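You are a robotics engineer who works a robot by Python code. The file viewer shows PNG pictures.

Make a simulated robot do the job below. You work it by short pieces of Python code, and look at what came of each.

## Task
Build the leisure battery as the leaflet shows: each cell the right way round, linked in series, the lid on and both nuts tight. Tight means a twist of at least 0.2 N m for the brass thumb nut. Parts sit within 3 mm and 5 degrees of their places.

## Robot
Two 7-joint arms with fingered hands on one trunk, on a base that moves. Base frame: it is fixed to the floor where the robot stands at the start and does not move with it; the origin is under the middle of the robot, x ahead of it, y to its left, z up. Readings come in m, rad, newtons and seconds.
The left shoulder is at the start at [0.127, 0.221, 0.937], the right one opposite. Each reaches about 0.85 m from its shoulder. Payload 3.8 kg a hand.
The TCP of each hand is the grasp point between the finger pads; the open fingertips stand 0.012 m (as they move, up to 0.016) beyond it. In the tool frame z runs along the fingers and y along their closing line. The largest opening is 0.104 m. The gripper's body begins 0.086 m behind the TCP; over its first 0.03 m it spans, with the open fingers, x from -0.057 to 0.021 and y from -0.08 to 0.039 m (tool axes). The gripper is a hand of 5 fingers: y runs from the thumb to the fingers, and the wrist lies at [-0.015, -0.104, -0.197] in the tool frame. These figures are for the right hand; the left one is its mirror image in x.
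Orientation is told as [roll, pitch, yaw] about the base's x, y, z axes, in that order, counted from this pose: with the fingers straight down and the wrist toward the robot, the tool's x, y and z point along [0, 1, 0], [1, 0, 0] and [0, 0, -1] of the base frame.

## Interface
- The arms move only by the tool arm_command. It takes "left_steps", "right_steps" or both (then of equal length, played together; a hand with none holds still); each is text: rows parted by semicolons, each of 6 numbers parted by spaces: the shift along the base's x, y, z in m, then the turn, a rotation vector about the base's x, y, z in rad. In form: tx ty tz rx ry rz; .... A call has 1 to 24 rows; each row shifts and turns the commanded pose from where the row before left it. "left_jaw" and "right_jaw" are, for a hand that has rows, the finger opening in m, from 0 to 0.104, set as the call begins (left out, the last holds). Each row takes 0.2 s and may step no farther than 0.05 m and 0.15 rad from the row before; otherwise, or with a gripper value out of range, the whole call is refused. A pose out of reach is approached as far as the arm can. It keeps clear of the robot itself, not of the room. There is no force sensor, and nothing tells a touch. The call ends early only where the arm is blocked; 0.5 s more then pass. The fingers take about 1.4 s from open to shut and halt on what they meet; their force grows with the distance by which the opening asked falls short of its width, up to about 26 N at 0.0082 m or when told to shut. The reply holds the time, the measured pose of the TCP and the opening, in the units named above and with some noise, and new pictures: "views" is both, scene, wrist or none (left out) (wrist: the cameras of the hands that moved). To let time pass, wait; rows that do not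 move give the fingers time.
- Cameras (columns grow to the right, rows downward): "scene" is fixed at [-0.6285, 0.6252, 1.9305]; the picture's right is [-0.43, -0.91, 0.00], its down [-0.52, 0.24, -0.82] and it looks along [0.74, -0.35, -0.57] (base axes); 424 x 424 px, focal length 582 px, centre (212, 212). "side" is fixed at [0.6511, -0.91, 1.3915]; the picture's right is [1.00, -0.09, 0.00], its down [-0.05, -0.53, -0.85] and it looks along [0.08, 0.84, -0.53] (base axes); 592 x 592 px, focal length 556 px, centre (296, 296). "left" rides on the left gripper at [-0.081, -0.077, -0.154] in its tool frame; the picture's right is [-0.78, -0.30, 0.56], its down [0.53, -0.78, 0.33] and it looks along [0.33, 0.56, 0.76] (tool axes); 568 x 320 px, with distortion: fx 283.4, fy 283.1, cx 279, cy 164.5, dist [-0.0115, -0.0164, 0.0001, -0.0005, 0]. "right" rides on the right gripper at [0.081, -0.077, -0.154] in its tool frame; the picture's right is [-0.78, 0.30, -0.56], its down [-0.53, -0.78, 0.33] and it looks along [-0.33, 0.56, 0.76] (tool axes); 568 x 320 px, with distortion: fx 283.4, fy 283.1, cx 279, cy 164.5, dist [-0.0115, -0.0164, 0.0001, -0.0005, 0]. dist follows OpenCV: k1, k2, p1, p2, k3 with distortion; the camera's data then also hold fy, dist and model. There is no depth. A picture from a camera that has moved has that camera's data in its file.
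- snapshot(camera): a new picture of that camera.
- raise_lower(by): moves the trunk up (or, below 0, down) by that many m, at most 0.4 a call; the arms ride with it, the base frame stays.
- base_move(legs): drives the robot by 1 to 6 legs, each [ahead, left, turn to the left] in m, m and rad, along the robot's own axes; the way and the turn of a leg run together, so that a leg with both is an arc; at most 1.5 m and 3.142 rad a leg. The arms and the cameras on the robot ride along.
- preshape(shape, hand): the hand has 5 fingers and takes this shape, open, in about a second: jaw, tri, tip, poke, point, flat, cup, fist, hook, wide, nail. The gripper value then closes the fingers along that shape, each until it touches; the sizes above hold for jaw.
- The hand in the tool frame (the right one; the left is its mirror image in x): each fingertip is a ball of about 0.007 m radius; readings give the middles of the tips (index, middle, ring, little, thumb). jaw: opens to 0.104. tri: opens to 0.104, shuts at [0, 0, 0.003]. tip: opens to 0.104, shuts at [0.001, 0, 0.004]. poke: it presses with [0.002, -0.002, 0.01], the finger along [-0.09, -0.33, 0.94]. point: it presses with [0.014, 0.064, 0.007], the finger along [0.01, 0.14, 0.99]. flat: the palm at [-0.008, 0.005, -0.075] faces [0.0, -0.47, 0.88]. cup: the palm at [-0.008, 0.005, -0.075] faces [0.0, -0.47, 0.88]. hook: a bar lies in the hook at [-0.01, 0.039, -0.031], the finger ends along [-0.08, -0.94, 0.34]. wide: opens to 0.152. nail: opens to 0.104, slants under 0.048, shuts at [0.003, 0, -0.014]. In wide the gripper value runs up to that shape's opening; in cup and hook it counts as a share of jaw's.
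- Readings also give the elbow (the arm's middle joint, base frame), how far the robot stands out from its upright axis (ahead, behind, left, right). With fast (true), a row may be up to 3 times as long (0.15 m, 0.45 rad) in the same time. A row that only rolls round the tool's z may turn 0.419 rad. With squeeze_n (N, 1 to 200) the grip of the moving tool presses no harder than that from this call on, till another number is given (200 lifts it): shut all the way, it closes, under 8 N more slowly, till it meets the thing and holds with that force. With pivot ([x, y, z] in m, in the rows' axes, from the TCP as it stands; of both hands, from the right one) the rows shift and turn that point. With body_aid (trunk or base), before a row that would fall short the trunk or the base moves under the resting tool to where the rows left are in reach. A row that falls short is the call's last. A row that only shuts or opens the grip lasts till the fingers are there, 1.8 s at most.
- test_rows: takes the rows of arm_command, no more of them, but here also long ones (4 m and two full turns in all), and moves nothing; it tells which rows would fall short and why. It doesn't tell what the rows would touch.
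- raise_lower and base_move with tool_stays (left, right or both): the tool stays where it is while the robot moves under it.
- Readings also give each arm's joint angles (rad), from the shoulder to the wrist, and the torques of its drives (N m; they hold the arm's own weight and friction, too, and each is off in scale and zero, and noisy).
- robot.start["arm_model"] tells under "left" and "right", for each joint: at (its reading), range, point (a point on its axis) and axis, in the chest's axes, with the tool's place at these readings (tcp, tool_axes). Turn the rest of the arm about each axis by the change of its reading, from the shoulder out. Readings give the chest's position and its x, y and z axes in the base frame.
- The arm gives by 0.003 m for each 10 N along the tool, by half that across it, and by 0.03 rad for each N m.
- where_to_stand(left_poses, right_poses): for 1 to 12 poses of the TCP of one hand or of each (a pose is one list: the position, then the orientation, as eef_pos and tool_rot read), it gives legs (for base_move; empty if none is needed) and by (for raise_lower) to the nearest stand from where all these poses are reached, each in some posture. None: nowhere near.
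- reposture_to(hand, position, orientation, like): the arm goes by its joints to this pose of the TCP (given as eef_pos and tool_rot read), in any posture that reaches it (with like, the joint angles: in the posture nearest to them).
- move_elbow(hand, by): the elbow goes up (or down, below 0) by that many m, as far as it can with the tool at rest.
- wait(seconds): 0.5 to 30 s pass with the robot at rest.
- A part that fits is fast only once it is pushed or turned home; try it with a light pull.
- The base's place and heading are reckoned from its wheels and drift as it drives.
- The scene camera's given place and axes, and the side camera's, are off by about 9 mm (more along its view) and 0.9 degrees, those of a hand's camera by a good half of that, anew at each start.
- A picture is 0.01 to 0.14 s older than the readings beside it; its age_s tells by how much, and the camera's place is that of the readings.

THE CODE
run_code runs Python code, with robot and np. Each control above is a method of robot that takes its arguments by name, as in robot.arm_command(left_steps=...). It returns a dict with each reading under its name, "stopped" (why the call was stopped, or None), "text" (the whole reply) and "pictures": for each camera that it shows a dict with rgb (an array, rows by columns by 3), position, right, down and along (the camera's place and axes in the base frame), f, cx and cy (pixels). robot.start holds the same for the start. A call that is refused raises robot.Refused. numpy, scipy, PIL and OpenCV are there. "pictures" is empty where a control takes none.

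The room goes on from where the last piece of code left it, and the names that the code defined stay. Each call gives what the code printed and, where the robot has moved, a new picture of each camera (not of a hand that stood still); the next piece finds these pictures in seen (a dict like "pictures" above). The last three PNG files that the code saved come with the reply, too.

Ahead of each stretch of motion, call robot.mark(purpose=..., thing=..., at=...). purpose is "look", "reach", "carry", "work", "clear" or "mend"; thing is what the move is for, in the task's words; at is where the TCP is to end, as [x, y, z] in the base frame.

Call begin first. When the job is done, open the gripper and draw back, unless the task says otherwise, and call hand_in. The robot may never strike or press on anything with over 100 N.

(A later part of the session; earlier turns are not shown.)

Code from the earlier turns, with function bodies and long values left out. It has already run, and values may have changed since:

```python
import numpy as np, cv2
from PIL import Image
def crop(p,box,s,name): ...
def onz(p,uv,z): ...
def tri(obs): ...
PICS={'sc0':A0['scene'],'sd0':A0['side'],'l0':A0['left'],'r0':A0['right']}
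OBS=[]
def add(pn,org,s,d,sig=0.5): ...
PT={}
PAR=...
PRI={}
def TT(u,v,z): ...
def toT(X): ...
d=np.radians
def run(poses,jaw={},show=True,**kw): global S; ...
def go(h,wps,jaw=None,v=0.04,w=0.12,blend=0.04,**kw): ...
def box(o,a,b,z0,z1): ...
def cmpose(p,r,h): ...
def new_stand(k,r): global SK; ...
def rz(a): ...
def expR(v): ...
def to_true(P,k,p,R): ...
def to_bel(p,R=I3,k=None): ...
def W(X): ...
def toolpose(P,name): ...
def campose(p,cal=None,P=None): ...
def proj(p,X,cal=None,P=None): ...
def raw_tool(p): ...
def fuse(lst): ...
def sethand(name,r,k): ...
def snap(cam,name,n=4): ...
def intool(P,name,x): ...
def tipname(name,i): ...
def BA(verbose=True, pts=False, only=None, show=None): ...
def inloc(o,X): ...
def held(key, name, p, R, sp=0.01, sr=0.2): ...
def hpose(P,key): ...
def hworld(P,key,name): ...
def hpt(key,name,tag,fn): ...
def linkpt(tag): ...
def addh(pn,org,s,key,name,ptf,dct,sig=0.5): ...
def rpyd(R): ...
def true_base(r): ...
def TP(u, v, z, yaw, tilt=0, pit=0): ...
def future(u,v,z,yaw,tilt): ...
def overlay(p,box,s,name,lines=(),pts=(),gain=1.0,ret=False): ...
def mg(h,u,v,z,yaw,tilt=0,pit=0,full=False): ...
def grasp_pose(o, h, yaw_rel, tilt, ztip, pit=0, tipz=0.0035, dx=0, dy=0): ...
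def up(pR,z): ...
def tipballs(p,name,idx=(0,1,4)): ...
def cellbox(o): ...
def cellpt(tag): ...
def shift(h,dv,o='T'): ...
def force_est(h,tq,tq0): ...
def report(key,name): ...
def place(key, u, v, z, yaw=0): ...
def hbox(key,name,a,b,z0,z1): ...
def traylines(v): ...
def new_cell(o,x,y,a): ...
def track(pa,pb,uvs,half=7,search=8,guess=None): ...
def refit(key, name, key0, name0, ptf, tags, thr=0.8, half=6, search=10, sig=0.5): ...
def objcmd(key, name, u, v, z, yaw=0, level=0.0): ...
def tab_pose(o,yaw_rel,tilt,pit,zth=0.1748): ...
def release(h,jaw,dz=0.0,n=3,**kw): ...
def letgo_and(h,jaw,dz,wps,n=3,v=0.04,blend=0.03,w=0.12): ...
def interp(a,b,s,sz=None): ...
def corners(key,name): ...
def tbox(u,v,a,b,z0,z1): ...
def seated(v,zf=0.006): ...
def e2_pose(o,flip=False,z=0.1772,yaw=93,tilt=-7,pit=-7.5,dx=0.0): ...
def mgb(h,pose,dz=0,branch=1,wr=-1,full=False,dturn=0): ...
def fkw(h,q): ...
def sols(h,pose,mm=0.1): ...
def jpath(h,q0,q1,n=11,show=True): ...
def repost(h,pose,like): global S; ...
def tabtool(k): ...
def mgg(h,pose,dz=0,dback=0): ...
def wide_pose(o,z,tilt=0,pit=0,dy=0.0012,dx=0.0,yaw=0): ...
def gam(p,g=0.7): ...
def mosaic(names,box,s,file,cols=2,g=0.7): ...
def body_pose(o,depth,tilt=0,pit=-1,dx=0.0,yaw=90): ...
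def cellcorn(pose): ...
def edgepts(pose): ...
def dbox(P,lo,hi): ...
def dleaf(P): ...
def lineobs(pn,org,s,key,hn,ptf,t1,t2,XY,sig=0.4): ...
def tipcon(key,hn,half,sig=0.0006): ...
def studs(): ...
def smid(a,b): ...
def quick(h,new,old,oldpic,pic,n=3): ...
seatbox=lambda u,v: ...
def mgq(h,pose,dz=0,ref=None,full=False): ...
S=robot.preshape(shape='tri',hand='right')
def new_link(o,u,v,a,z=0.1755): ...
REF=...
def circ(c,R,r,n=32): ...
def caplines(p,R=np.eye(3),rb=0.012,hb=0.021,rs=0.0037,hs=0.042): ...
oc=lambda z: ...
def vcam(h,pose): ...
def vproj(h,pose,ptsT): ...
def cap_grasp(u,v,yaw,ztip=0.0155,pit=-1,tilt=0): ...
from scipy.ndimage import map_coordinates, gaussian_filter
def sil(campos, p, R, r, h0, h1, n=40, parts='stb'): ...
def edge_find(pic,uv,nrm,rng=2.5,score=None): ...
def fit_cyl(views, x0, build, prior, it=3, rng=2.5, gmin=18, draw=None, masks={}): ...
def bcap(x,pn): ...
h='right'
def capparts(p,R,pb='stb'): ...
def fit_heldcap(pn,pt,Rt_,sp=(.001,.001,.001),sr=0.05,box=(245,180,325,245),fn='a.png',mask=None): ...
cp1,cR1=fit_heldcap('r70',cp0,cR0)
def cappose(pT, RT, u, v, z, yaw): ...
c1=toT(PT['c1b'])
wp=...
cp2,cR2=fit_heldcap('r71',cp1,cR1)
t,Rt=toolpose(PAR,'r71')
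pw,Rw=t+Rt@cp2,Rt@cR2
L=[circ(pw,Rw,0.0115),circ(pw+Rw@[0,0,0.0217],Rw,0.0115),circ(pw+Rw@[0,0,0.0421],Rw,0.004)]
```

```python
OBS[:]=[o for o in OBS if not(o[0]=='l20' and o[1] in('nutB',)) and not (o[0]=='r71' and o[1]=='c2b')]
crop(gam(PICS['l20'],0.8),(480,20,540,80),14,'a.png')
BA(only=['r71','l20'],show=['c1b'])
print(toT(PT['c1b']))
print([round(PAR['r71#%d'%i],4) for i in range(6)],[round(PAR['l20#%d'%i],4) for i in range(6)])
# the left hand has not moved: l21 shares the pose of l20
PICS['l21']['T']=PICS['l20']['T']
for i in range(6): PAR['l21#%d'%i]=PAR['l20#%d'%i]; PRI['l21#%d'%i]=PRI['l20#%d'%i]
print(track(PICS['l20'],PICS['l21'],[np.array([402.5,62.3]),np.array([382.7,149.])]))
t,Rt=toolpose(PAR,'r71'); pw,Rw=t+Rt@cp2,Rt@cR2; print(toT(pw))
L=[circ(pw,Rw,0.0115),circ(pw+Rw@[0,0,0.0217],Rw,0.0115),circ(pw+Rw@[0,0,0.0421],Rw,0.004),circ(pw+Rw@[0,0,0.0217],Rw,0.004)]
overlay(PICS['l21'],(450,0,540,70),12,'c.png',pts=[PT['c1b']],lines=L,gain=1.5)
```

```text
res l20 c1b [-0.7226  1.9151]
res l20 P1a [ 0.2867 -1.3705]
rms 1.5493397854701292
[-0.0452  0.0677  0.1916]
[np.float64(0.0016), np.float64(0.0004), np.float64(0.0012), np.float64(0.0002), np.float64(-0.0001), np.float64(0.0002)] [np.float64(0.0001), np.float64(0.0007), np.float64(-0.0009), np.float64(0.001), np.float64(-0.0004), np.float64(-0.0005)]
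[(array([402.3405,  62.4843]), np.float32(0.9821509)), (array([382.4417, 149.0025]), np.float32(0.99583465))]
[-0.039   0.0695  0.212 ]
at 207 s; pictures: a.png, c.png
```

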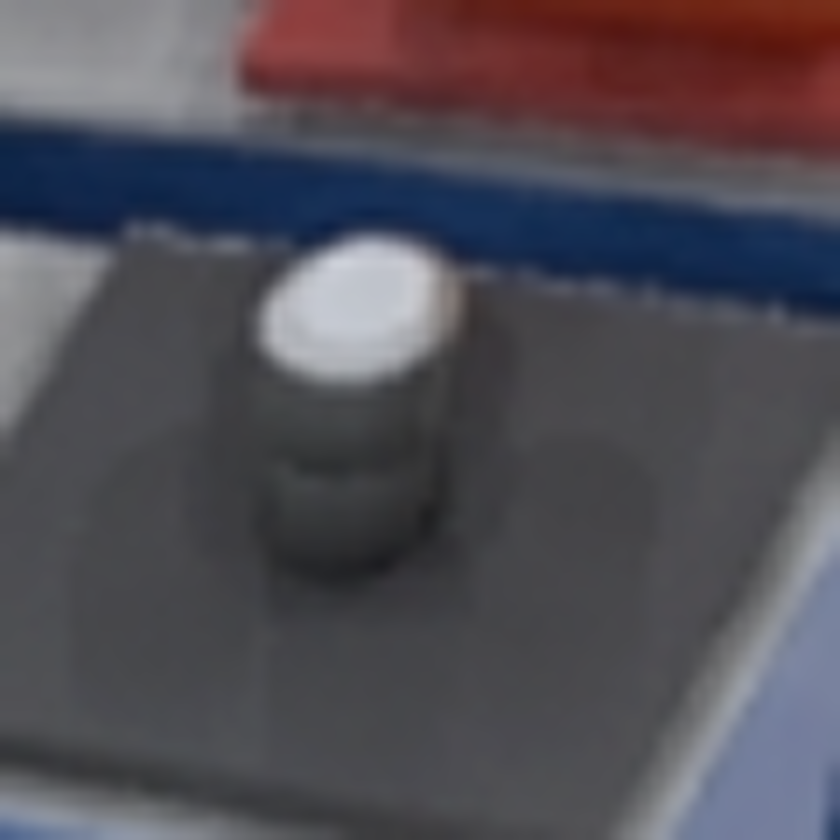

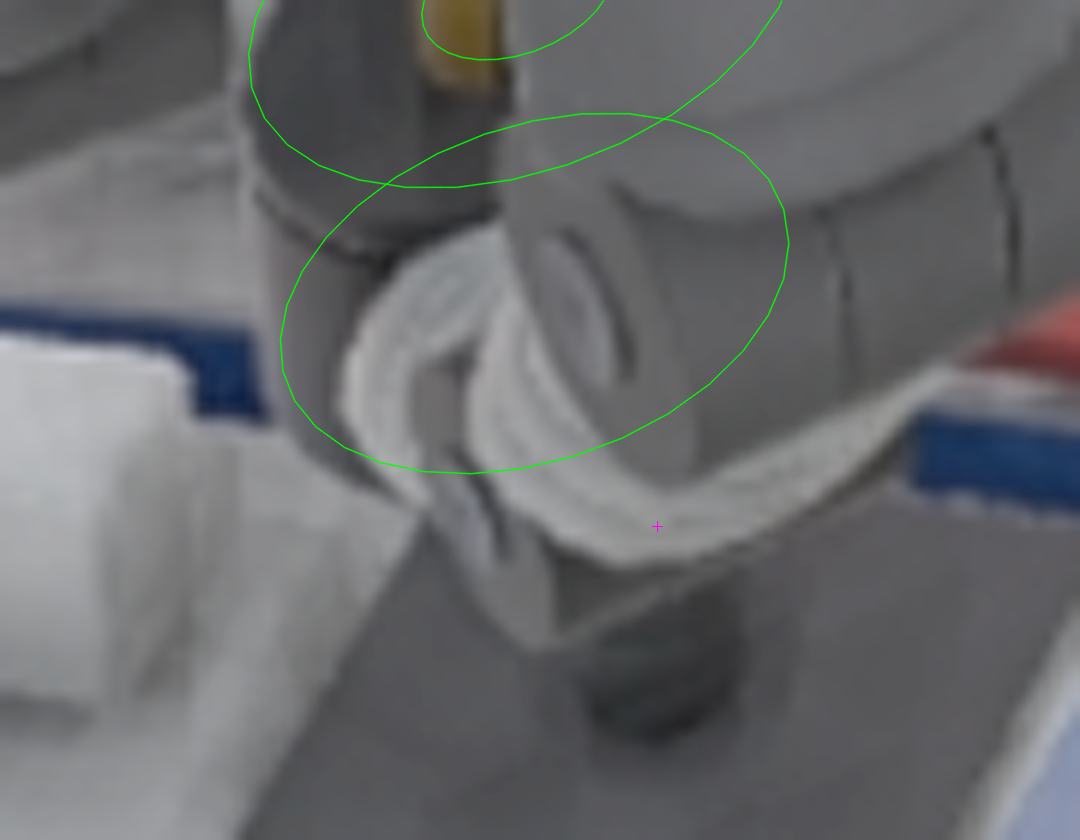

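```python
uvr=np.array([245,180])+np.array([112,538])/13; uvl=np.array([480,20])+np.array([372,293])/14+[-0.2,0.1]
st=tri([(PICS['r71'],uvr),(PICS['l21'],uvl)]); print('stud',toT(st),proj(PICS['r71'],st)-uvr,proj(PICS['l21'],st)-uvl)
def fit_heldcap2(pn,pl,pt,Rt_,maskl,boxl,sp=(.002,.002,.002),sr=0.05,x0=None):
    t,Rt=toolpose(PAR,pn)
    def b(x,n_): 
        R=Rt@expR(np.r_[x[3:5],0])@Rt_; c=t+Rt@(pt+x[:3])+Rt@Rt_@[0,0,0.016]
        P=capparts(c-R@[0,0,0.016],R)
        return P
    x,sd,md=fit_cyl([pn,pl],np.zeros(5) if x0 is None else x0,b,list(sp)+[sr,sr],it=4,rng=3,draw={pn:((245,180,325,245),13,'a.png'),pl:(boxl,12,'c.png')},masks={pl:maskl})
    p,R=b(x,pn)[0][:2]; print('d',np.round(x,4),'sd',np.round(sd,4),'med',round(md,2))
    pT,RT=Rt.T@(p-t),Rt.T@R; print('base in tool',pT,'axis in tool',RT[:,2],'| in T',toT(p),'axis',rz(-PAR['T_a'])@R[:,2])
    tp=(PICS[pn]['tips'][[0,1,4]]-pT)@RT; print('tip radii',np.hypot(tp[:,0],tp[:,1]),'heights',tp[:,2])
    return pT,RT
ml=lambda e,j:(e[:,0]<450+400/12)&(e[:,1]>2)&(j==0)&((e[:,0]<450+320/12)|(e[:,1]>37.5))
dr=np.array([-0.081,0.077,0.174]); dr/=np.linalg.norm(dr)
cp3,cR3=fit_heldcap2('r71','l21',cp2,cR2,ml,(450,0,540,70),x0=np.r_[dr*0.0015,0,0])
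```

```text
stud [-0.0454  0.0667  0.1934] [-0.1786 -0.264 ] [-0.4228 -0.0106]
d [-0.0007  0.0007  0.0013  0.0062  0.0097] sd [0.0001 0.0001 0.0002 0.0047 0.0047] med 0.2
base in tool [-0.0031 -0.      0.022 ] axis in tool [-0.0347  0.0509 -0.9981] | in T [-0.0391  0.0703  0.2107] axis [0.0192 0.0357 0.9992]
tip radii [0.0157 0.0137 0.0191] heights [0.0183 0.0192 0.0182]
at 207 s; pictures: a.png, c.png
```

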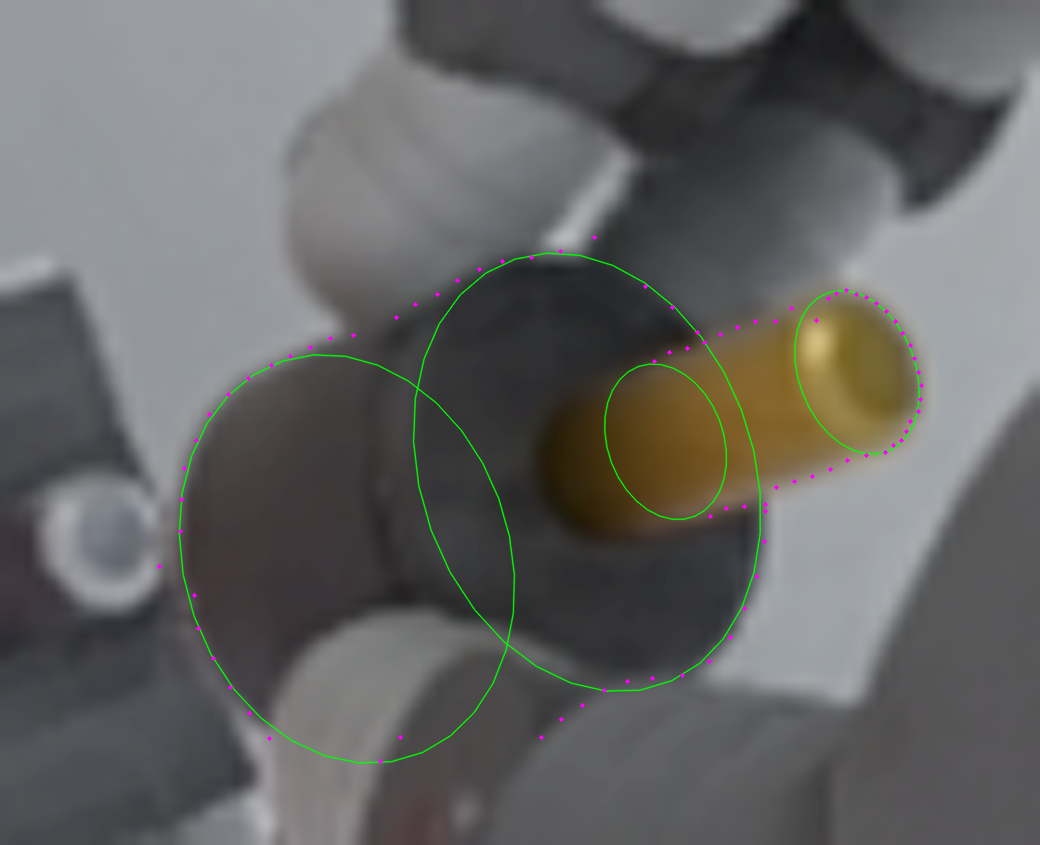

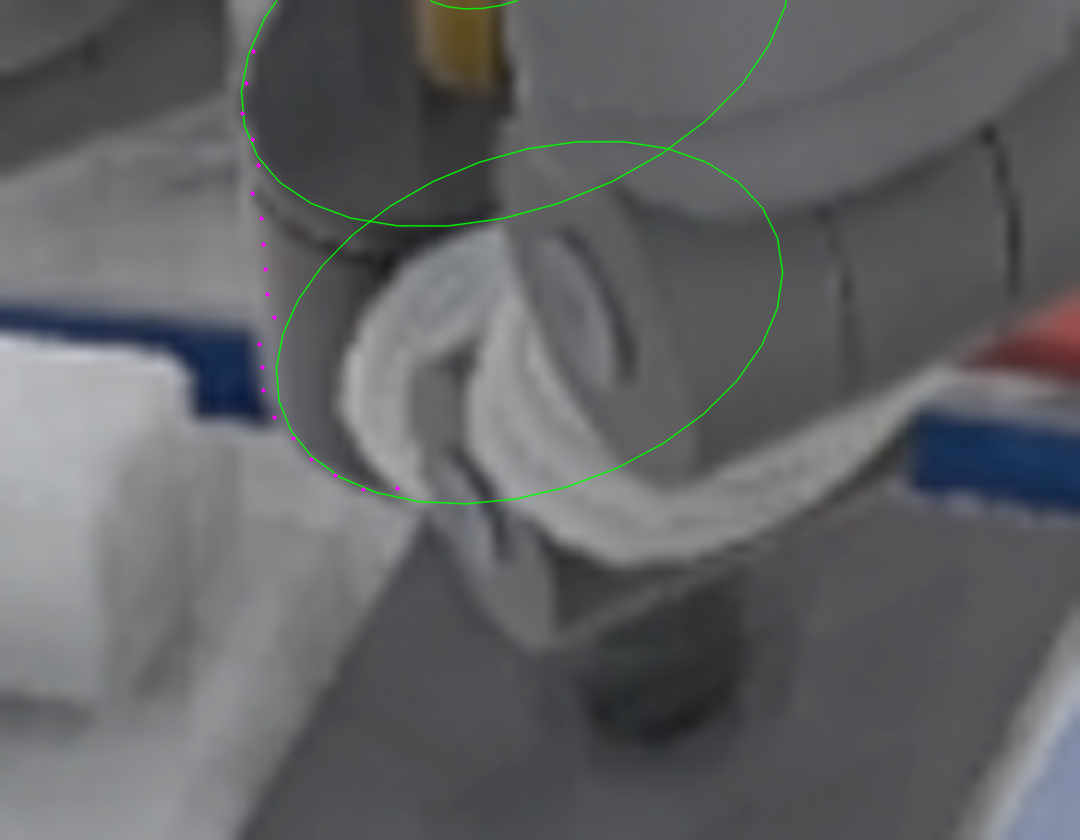

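```python
def capcmd(pn,pT,RT,target,level=1.0,dyaw=0):
    # commanded pose that takes the held part's base (as measured in picture pn) to the true-frame point target
    t,Rt=toolpose(PAR,pn); p=t+Rt@pT; a=Rt@RT[:,2]; c=PICS[pn]['cmd']
    ax=np.cross(a,[0,0,1]); D=rz(d(dyaw))@expR(level*ax)
    pb,_=to_bel(p); pn_,Z=to_bel(target); D=Z@D@Z.T
    return pn_+D@(c[0]-pb),D@c[1]
T1=capcmd('r71',cp3,cR3,st+[0,0,0.004])
mid=capcmd('r71',cp3,cR3,st+[0,0,0.009])
robot.mark(purpose='carry',thing='black terminal cap',at=list(map(float,T1[0])))
go(h,[mid,T1],v=0.008,blend=0.004)
snap('right','r72',4); snap('left','l22',4)
PICS['l22']['T']=PICS['l20']['T']
for i in range(6): PAR['l22#%d'%i]=PAR['l20#%d'%i]; PRI['l22#%d'%i]=PRI['l20#%d'%i]
print(track(PICS['l20'],PICS['l22'],[np.array([402.5,62.3]),np.array([382.7,149.])]))
print(S['right_fingertips'])
overlay(PICS['r72'],(0,170,330,320),4,'b.png',pts=REF+[st],gain=1.3)
overlay(PICS['l22'],(450,0,568,90),10,'c.png',pts=[st],gain=1.5)
```

```text
right t 208.5 err mm [2.3 1.8 0.1] rot [ 0.001 -0.     0.002] w 0.0124 q [1.433, 0.733, -1.363, 1.85, 2.051, -1.335, -1.169] elb [0.6336, -0.2812, 1.1603] tq [13.5, -0.47, 10.34, -0.06, 1.09, 0.53, -0.03]
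[(array([402.1827,  62.4423]), np.float32(0.9859856)), (array([382.4395, 148.9604]), np.float32(0.996234))]
[[0.0087, 0.0108, 0.0035], [-0.0089, 0.0136, 0.0036], [-0.0249, -0.0057, -0.065], [-0.0373, -0.0059, -0.0705], [-0.0012, -0.0172, 0.0028]]
at 209 s; pictures: scene, right, side, b.png, c.png
```

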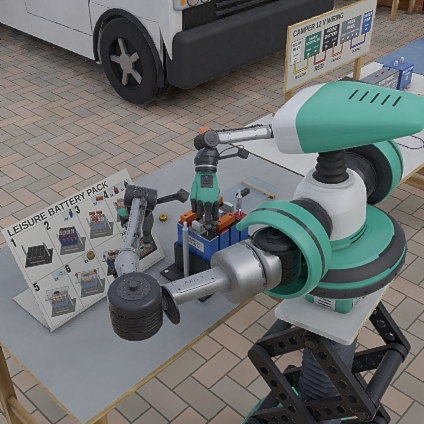

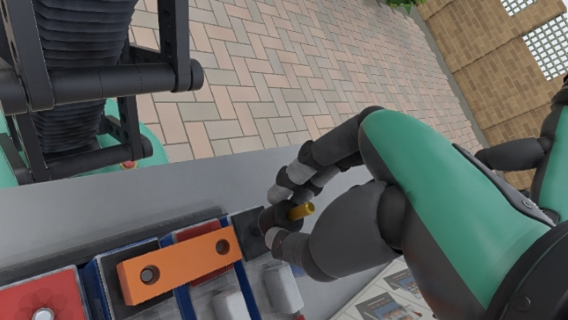

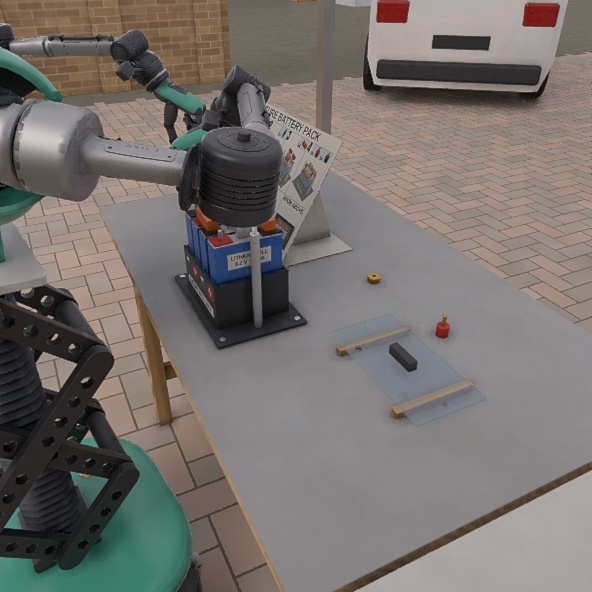

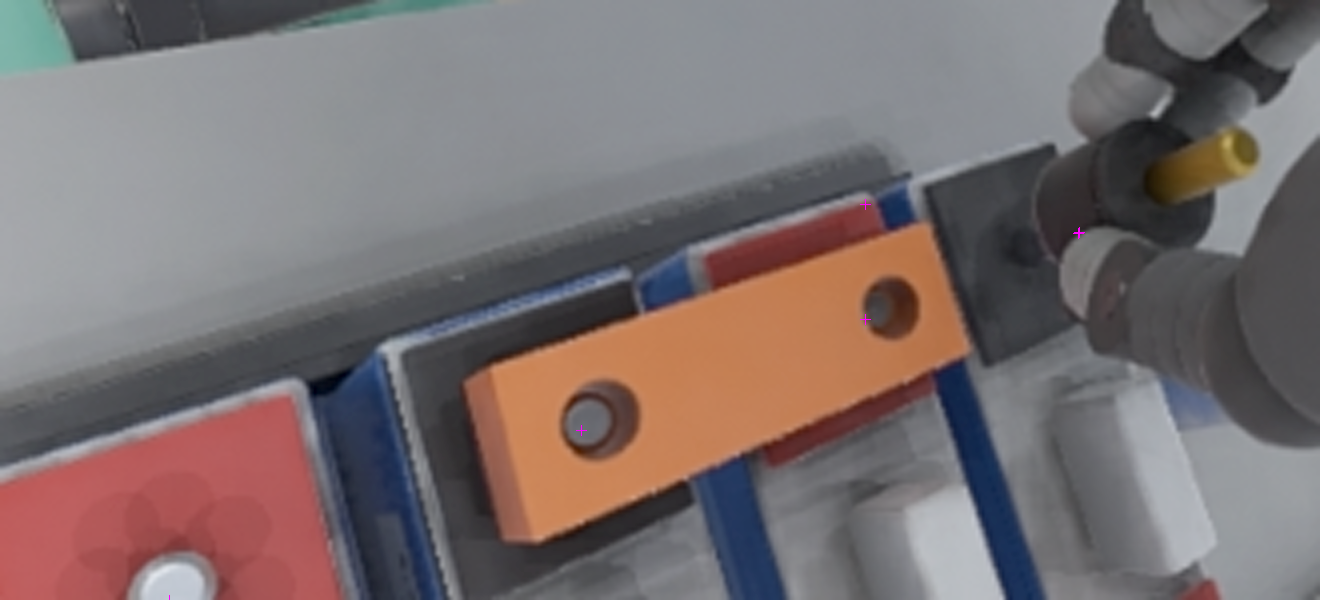

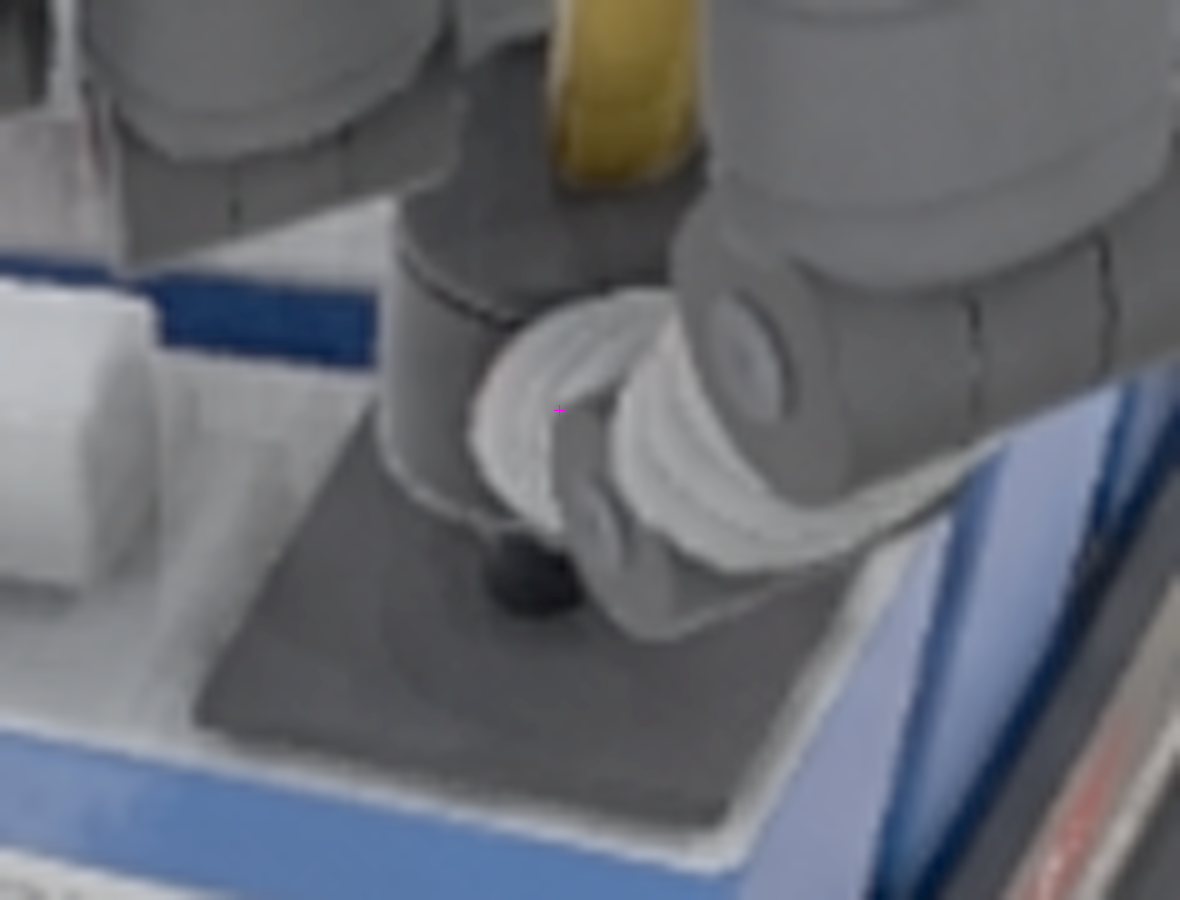

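```python
def samp(pic,uv):
    im=pic['rgb'].astype(float); return np.stack([map_coordinates(im[...,c],[uv[...,1]-.5,uv[...,0]-.5],order=1,mode='nearest') for c in range(3)],-1)
def match3(new,old,X,half=0.006,search=6):
    g=np.linspace(-half,half,21); G=np.array([X+[a,b,0] for a in g for b in g])
    A=samp(PICS[old],proj(PICS[old],G)); A=(A-A.mean(0)).ravel(); A/=np.linalg.norm(A); U=proj(PICS[new],G)
    def sc(o):
        B=samp(PICS[new],U[None]+o[:,None,:]); B=(B-B.mean(1,keepdims=True)).reshape(len(o),-1); return B@A/np.linalg.norm(B,axis=1)
    r=np.arange(-search,search+.1,0.5); o=np.array([[a,b] for a in r for b in r]); o0=o[sc(o).argmax()]
    r=np.arange(-.5,.51,0.05); o=o0+np.array([[a,b] for a in r for b in r]); s=sc(o); return o[s.argmax()],s.max()
def tie(new,old,feats,thr=0.85,sig=0.3,half=0.006):
    for i,X in enumerate(feats):
        o,c=match3(new,old,X,half); print(np.round(toT(X),3),np.round(o,2),round(c,2))
        if c>thr:
            n='f_%s_%d'%(new,i); PT[n]=X; OBS.append((new,n,proj(PICS[new],X)+o,sig))
    BA(only=[new],show=['zzz']); print([round(PAR[new+'#%d'%i],4) for i in range(6)])
    OBS[:]=[o for o in OBS if not o[1].startswith('f_')]
zT=lambda z:TT(0,0,z)[2]
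F=[onz(PICS['r71'],np.array([0,190])+np.array(xy)/4,zT(z)) for xy,z in [((860,120),.198),((898,243),.198),((432,245),.198),((463,405),.198),((930,250),.1765),((880,85),.1765),((712,345),.1765),((818,100),.1765)]]
tie('r72','r71',F,half=0.004)
ml=lambda e,j:(((e[:,0]<450+500/10)&(e[:,1]>21)&(j==0)&((e[:,0]<450+430/10)|(e[:,1]>49)))|((j==1)&(e[:,0]<510)&(e[:,1]>1)))
cp4,cR4=fit_heldcap2('r72','l22',cp3,cR3,ml,(470,0,560,70))
print('stud',toT(st))
```

```text
[-0.055  0.035  0.198] [-3.   -0.05] 0.87
[-0.033  0.034  0.198] [-3.3  -0.05] 0.89
[-0.057 -0.031  0.198] [-2.05 -1.1 ] 0.93
[-0.035 -0.032  0.198] [-1.25 -1.7 ] 0.96
[-0.029  0.05   0.176] [-0.6 -0.8] 0.93
[-0.062  0.051  0.176] [-0.85 -1.  ] 0.92
[-0.029  0.007  0.176] [-0.25  0.7 ] 0.93
[-0.063  0.038  0.176] [-0.9  -1.05] 0.92

res r72 f_r72_0 [ 1.757  -0.6211]
res r72 f_r72_1 [ 2.0081 -0.6626]
res r72 f_r72_3 [-0.3366  0.6264]
res r72 f_r72_6 [-1.0106 -1.4791]
rms 2.971652530285075
[np.float64(0.0005), np.float64(0.0007), np.float64(0.0005), np.float64(-0.0008), np.float64(-0.0002), np.float64(0.0005)]
d [ 0.0001 -0.0001 -0.0003 -0.0028 -0.0466] sd [0.0001 0.0001 0.0001 0.0054 0.005 ] med 0.2
base in tool [-0.0037 -0.0001  0.0216] axis in tool [ 0.0118  0.0482 -0.9988] | in T [-0.0473  0.0685  0.1976] axis [-0.0297 -0.0405  0.9987]
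tip radii [0.0158 0.014  0.0181] heights [0.0188 0.0186 0.018 ]
stud [-0.0454  0.0667  0.1934]
at 209 s; pictures: a.png, c.png
```

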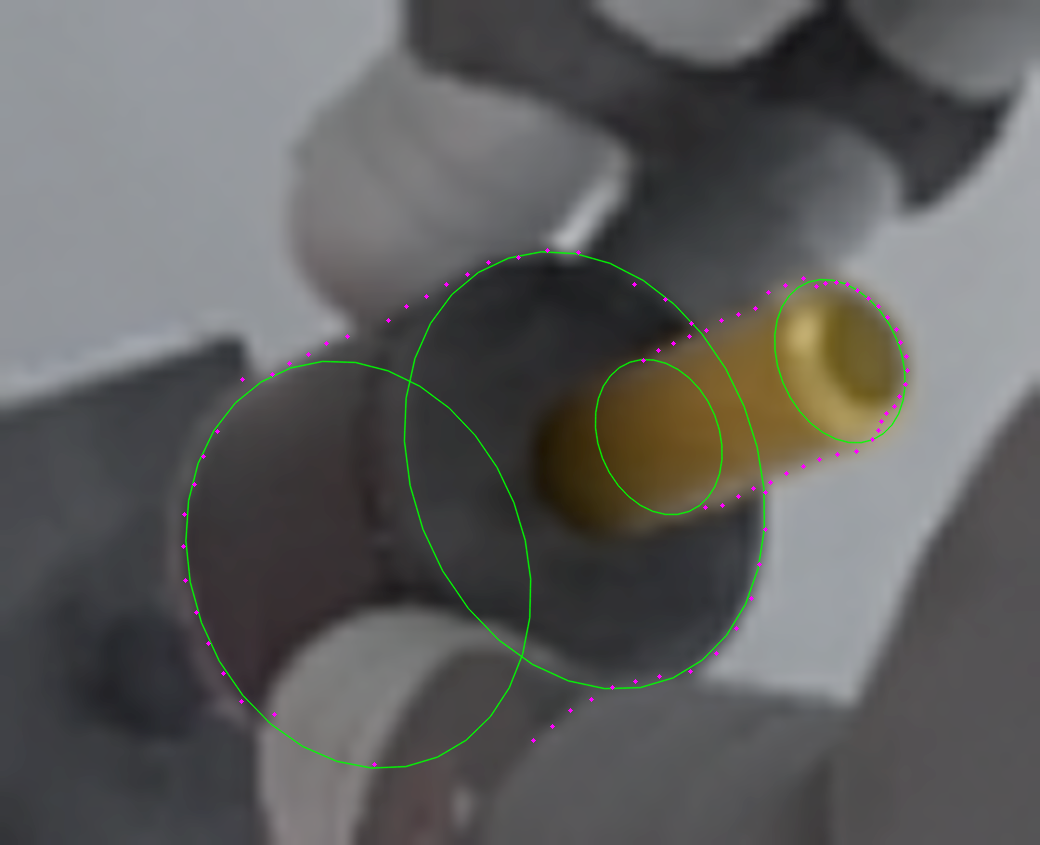

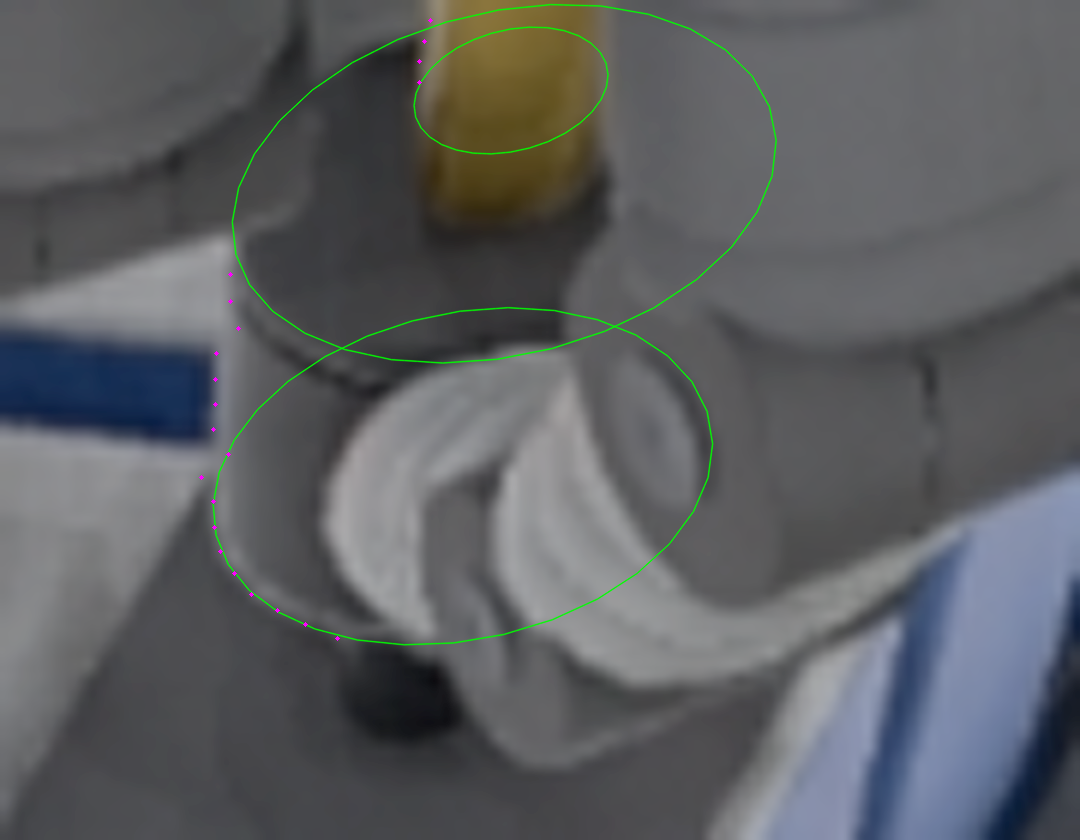

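```python
a=overlay(PICS['r71'],(90,195,290,310),6,'x.png',pts=F,gain=1.3,ret=True)
b=overlay(PICS['r72'],(100,195,300,310),6,'x.png',pts=F,gain=1.3,ret=True)
Image.fromarray(np.vstack([a,b])).save('a.png')
print(PICS['r71']['T'][0]-PICS['r71']['cmd'][0],PICS['r72']['T'][0]-PICS['r72']['cmd'][0])
```

```text
[ 0.0032  0.0024 -0.0004] [0.0017 0.0024 0.0003]
at 209 s; pictures: a.png
```

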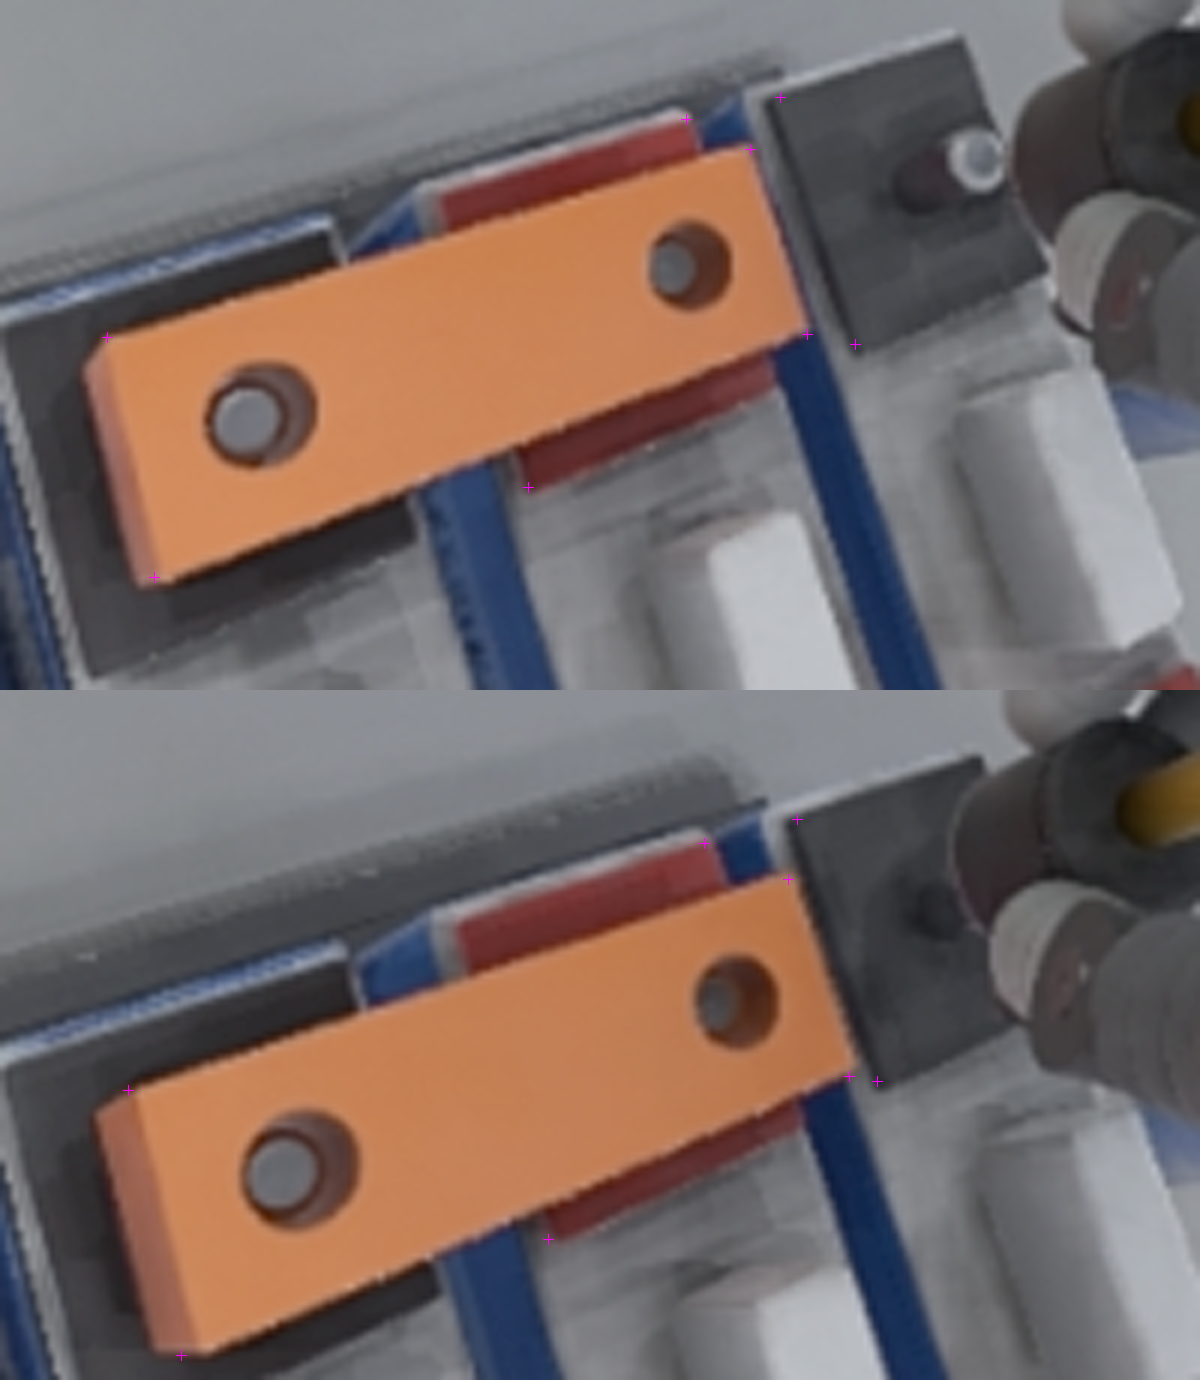

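```python
for i in range(6): PAR['r72#%d'%i]=0.
F2=[onz(PICS['r71'],np.array([90,195])+np.array(xy)/6,zT(z)) for xy,z in [((860,352),.1765),((768,98),.1765),((962,38),.1765),((690,120),.1765),((440,198),.1765),((325,226),.1765),((95,675),.1765)]]
tie('r72','r71',F2,half=0.003)
add('r72',(100,195),6,{'hA':(301,1170-690),'hB':(737,1003-690)},0.3)
PT['hA']=onz(PICS['r71'],np.array([90,195])+np.array([261,414])/6,zT(.198)); PT['hB']=onz(PICS['r71'],np.array([90,195])+np.array([690,265])/6,zT(.198))
for k in('hA','hB'): print(proj(PICS['r72'],PT[k])-[o for o in OBS if o[1]==k][0][2])
OBS[:]=[o for o in OBS if o[1] not in('hA','hB')]
cp4,cR4=fit_heldcap2('r72','l22',cp4,cR4,ml,(470,0,560,70))
print('stud',toT(st))
```

```text
[-0.028  0.05   0.176] [-0.95 -1.2 ] 0.99
[-0.063  0.05   0.176] [-0.75 -1.05] 0.93
[-0.063  0.081  0.176] [-0.8  -0.95] 0.96
[-0.063  0.039  0.176] [-0.95 -1.05] 0.95
[-0.063  0.007  0.176] [-0.7 -1.1] 0.98
[-0.063 -0.006  0.176] [-0.75 -1.2 ] 0.87
[-0.028 -0.036  0.176] [ 6.5 -6.3] 0.74

rms 0.2629920017154817
[np.float64(0.0008), np.float64(0.0004), np.float64(0.0004), np.float64(0.0001), np.float64(-0.0001), np.float64(-0.0002)]
[-1.0135 -0.2413]
[-0.7167 -0.4182]
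d [-0.0001  0.0001  0.0001 -0.0007  0.0019] sd [0.0001 0.0001 0.0001 0.0054 0.0053] med 0.2
base in tool [-0.0037 -0.      0.0218] axis in tool [ 0.0099  0.0474 -0.9988] | in T [-0.0471  0.0683  0.1974] axis [-0.0282 -0.0405  0.9988]
tip radii [0.0158 0.0138 0.0182] heights [0.0189 0.0187 0.0181]
stud [-0.0454  0.0667  0.1934]
at 209 s; pictures: a.png, c.png
```

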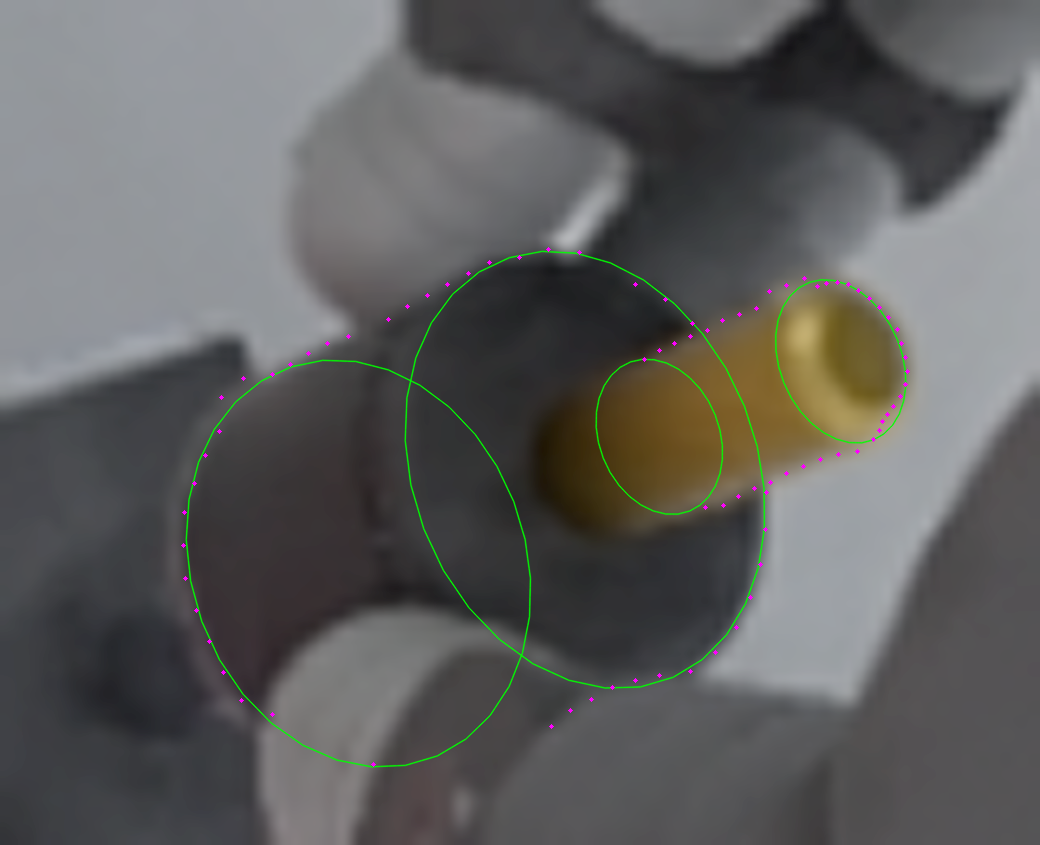

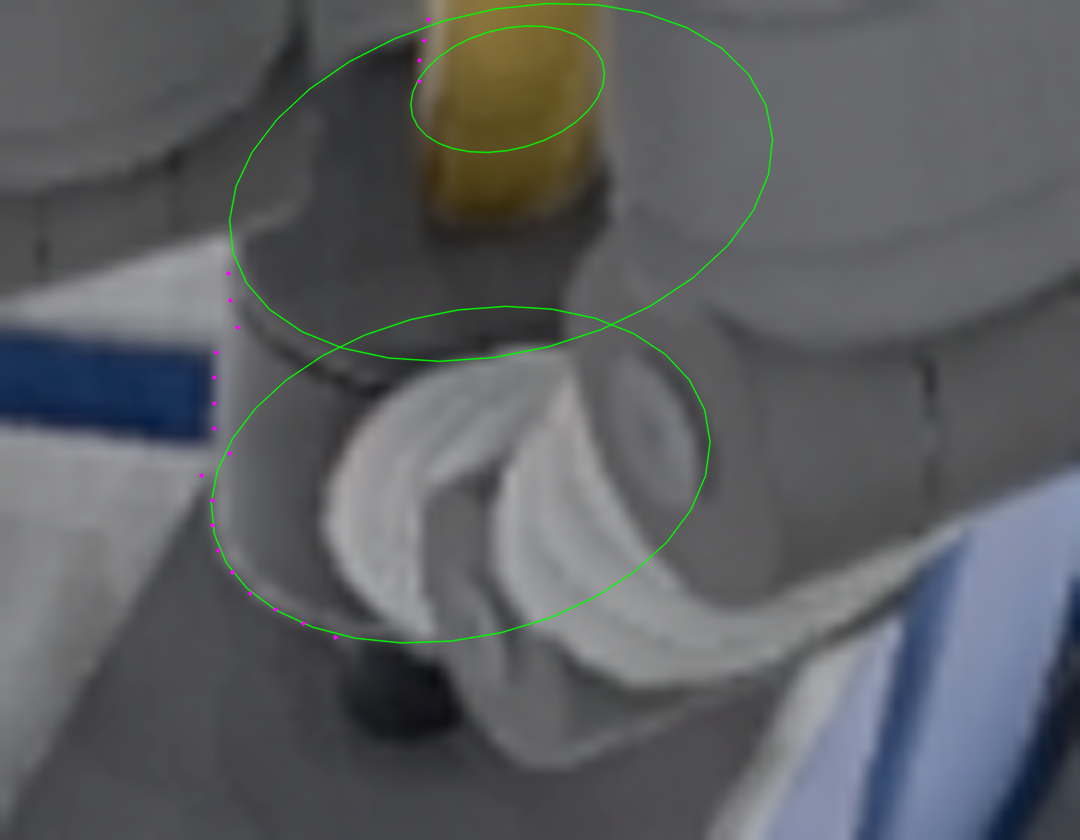

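```python
off=rz(PAR['T_a'])@np.array([0,0.0004,0])
cc=lambda dz: capcmd('r72',cp4,cR4,st+off+[0,0,dz],level=0.6)
tq0=np.array(S['right_joint torques'])
ds=[0.003,0.002,0.0005,-0.001,-0.003,-0.006,-0.009,-0.012]
robot.mark(purpose='carry',thing='black terminal cap',at=list(map(float,cc(-0.018)[0])))
run({h:[cc(z) for z in ds]})
print(force_est(h,S['right_joint torques'],tq0))
def same(new,old):
    PICS[new]['T']=PICS[old]['T']
    for i in range(6): PAR[new+'#%d'%i]=PAR[old+'#%d'%i]; PRI[new+'#%d'%i]=PRI[old+'#%d'%i]
snap('right','r73',4); snap('left','l23',4); same('l23','l20')
print(S['right_fingertips'])
tie('r73','r71',F2[1:6],half=0.003)
ml=lambda e,j:(((e[:,0]<492)&(j==0))|((j==1)&(e[:,0]<510)&(e[:,1]>1)))
cp5,cR5=fit_heldcap2('r73','l23',cp4,cR4,ml,(470,0,560,80))
```

```text
right t 210.4 err mm [0.4 1.6 1.6] rot [ 0.003 -0.002  0.001] w 0.0132 q [1.442, 0.719, -1.403, 1.827, 2.051, -1.33, -1.176] elb [0.6333, -0.2774, 1.1602] tq [13.12, -0.35, 9.97, 0.76, 1.32, 0.05, 0.04]
(np.float64(-0.8389756607648887), array([-1.39  , -2.5224,  0.5287]))
[[0.0086, 0.0105, 0.0041], [-0.0089, 0.0136, 0.0036], [-0.0249, -0.0057, -0.065], [-0.0373, -0.0059, -0.0705], [-0.0009, -0.018, 0.0034]]
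[-0.063  0.05   0.176] [-2.05 -1.25] 0.86
[-0.063  0.081  0.176] [-6.35  0.85] 0.82
[-0.063  0.039  0.176] [-2.15 -1.2 ] 0.97
[-0.063  0.007  0.176] [-2.15 -1.25] 0.98
[-0.063 -0.006  0.176] [-2.  -1.4] 0.87

rms 0.410297488189239
[np.float64(0.0009), np.float64(0.0012), np.float64(0.0007), np.float64(0.0001), np.float64(-0.0), np.float64(-0.0001)]
d [ 0.0004 -0.0006 -0.001  -0.0193 -0.056 ] sd [0.0001 0.0001 0.0002 0.0069 0.0049] med 0.28
base in tool [-0.0042 -0.0003  0.0208] axis in tool [ 0.0658  0.0281 -0.9974] | in T [-0.0454  0.0675  0.1844] axis [-0.0404 -0.0695  0.9968]
tip radii [0.0156 0.0147 0.0183] heights [0.0178 0.0172 0.017 ]
at 210 s; pictures: scene, right, side, a.png, c.png
```

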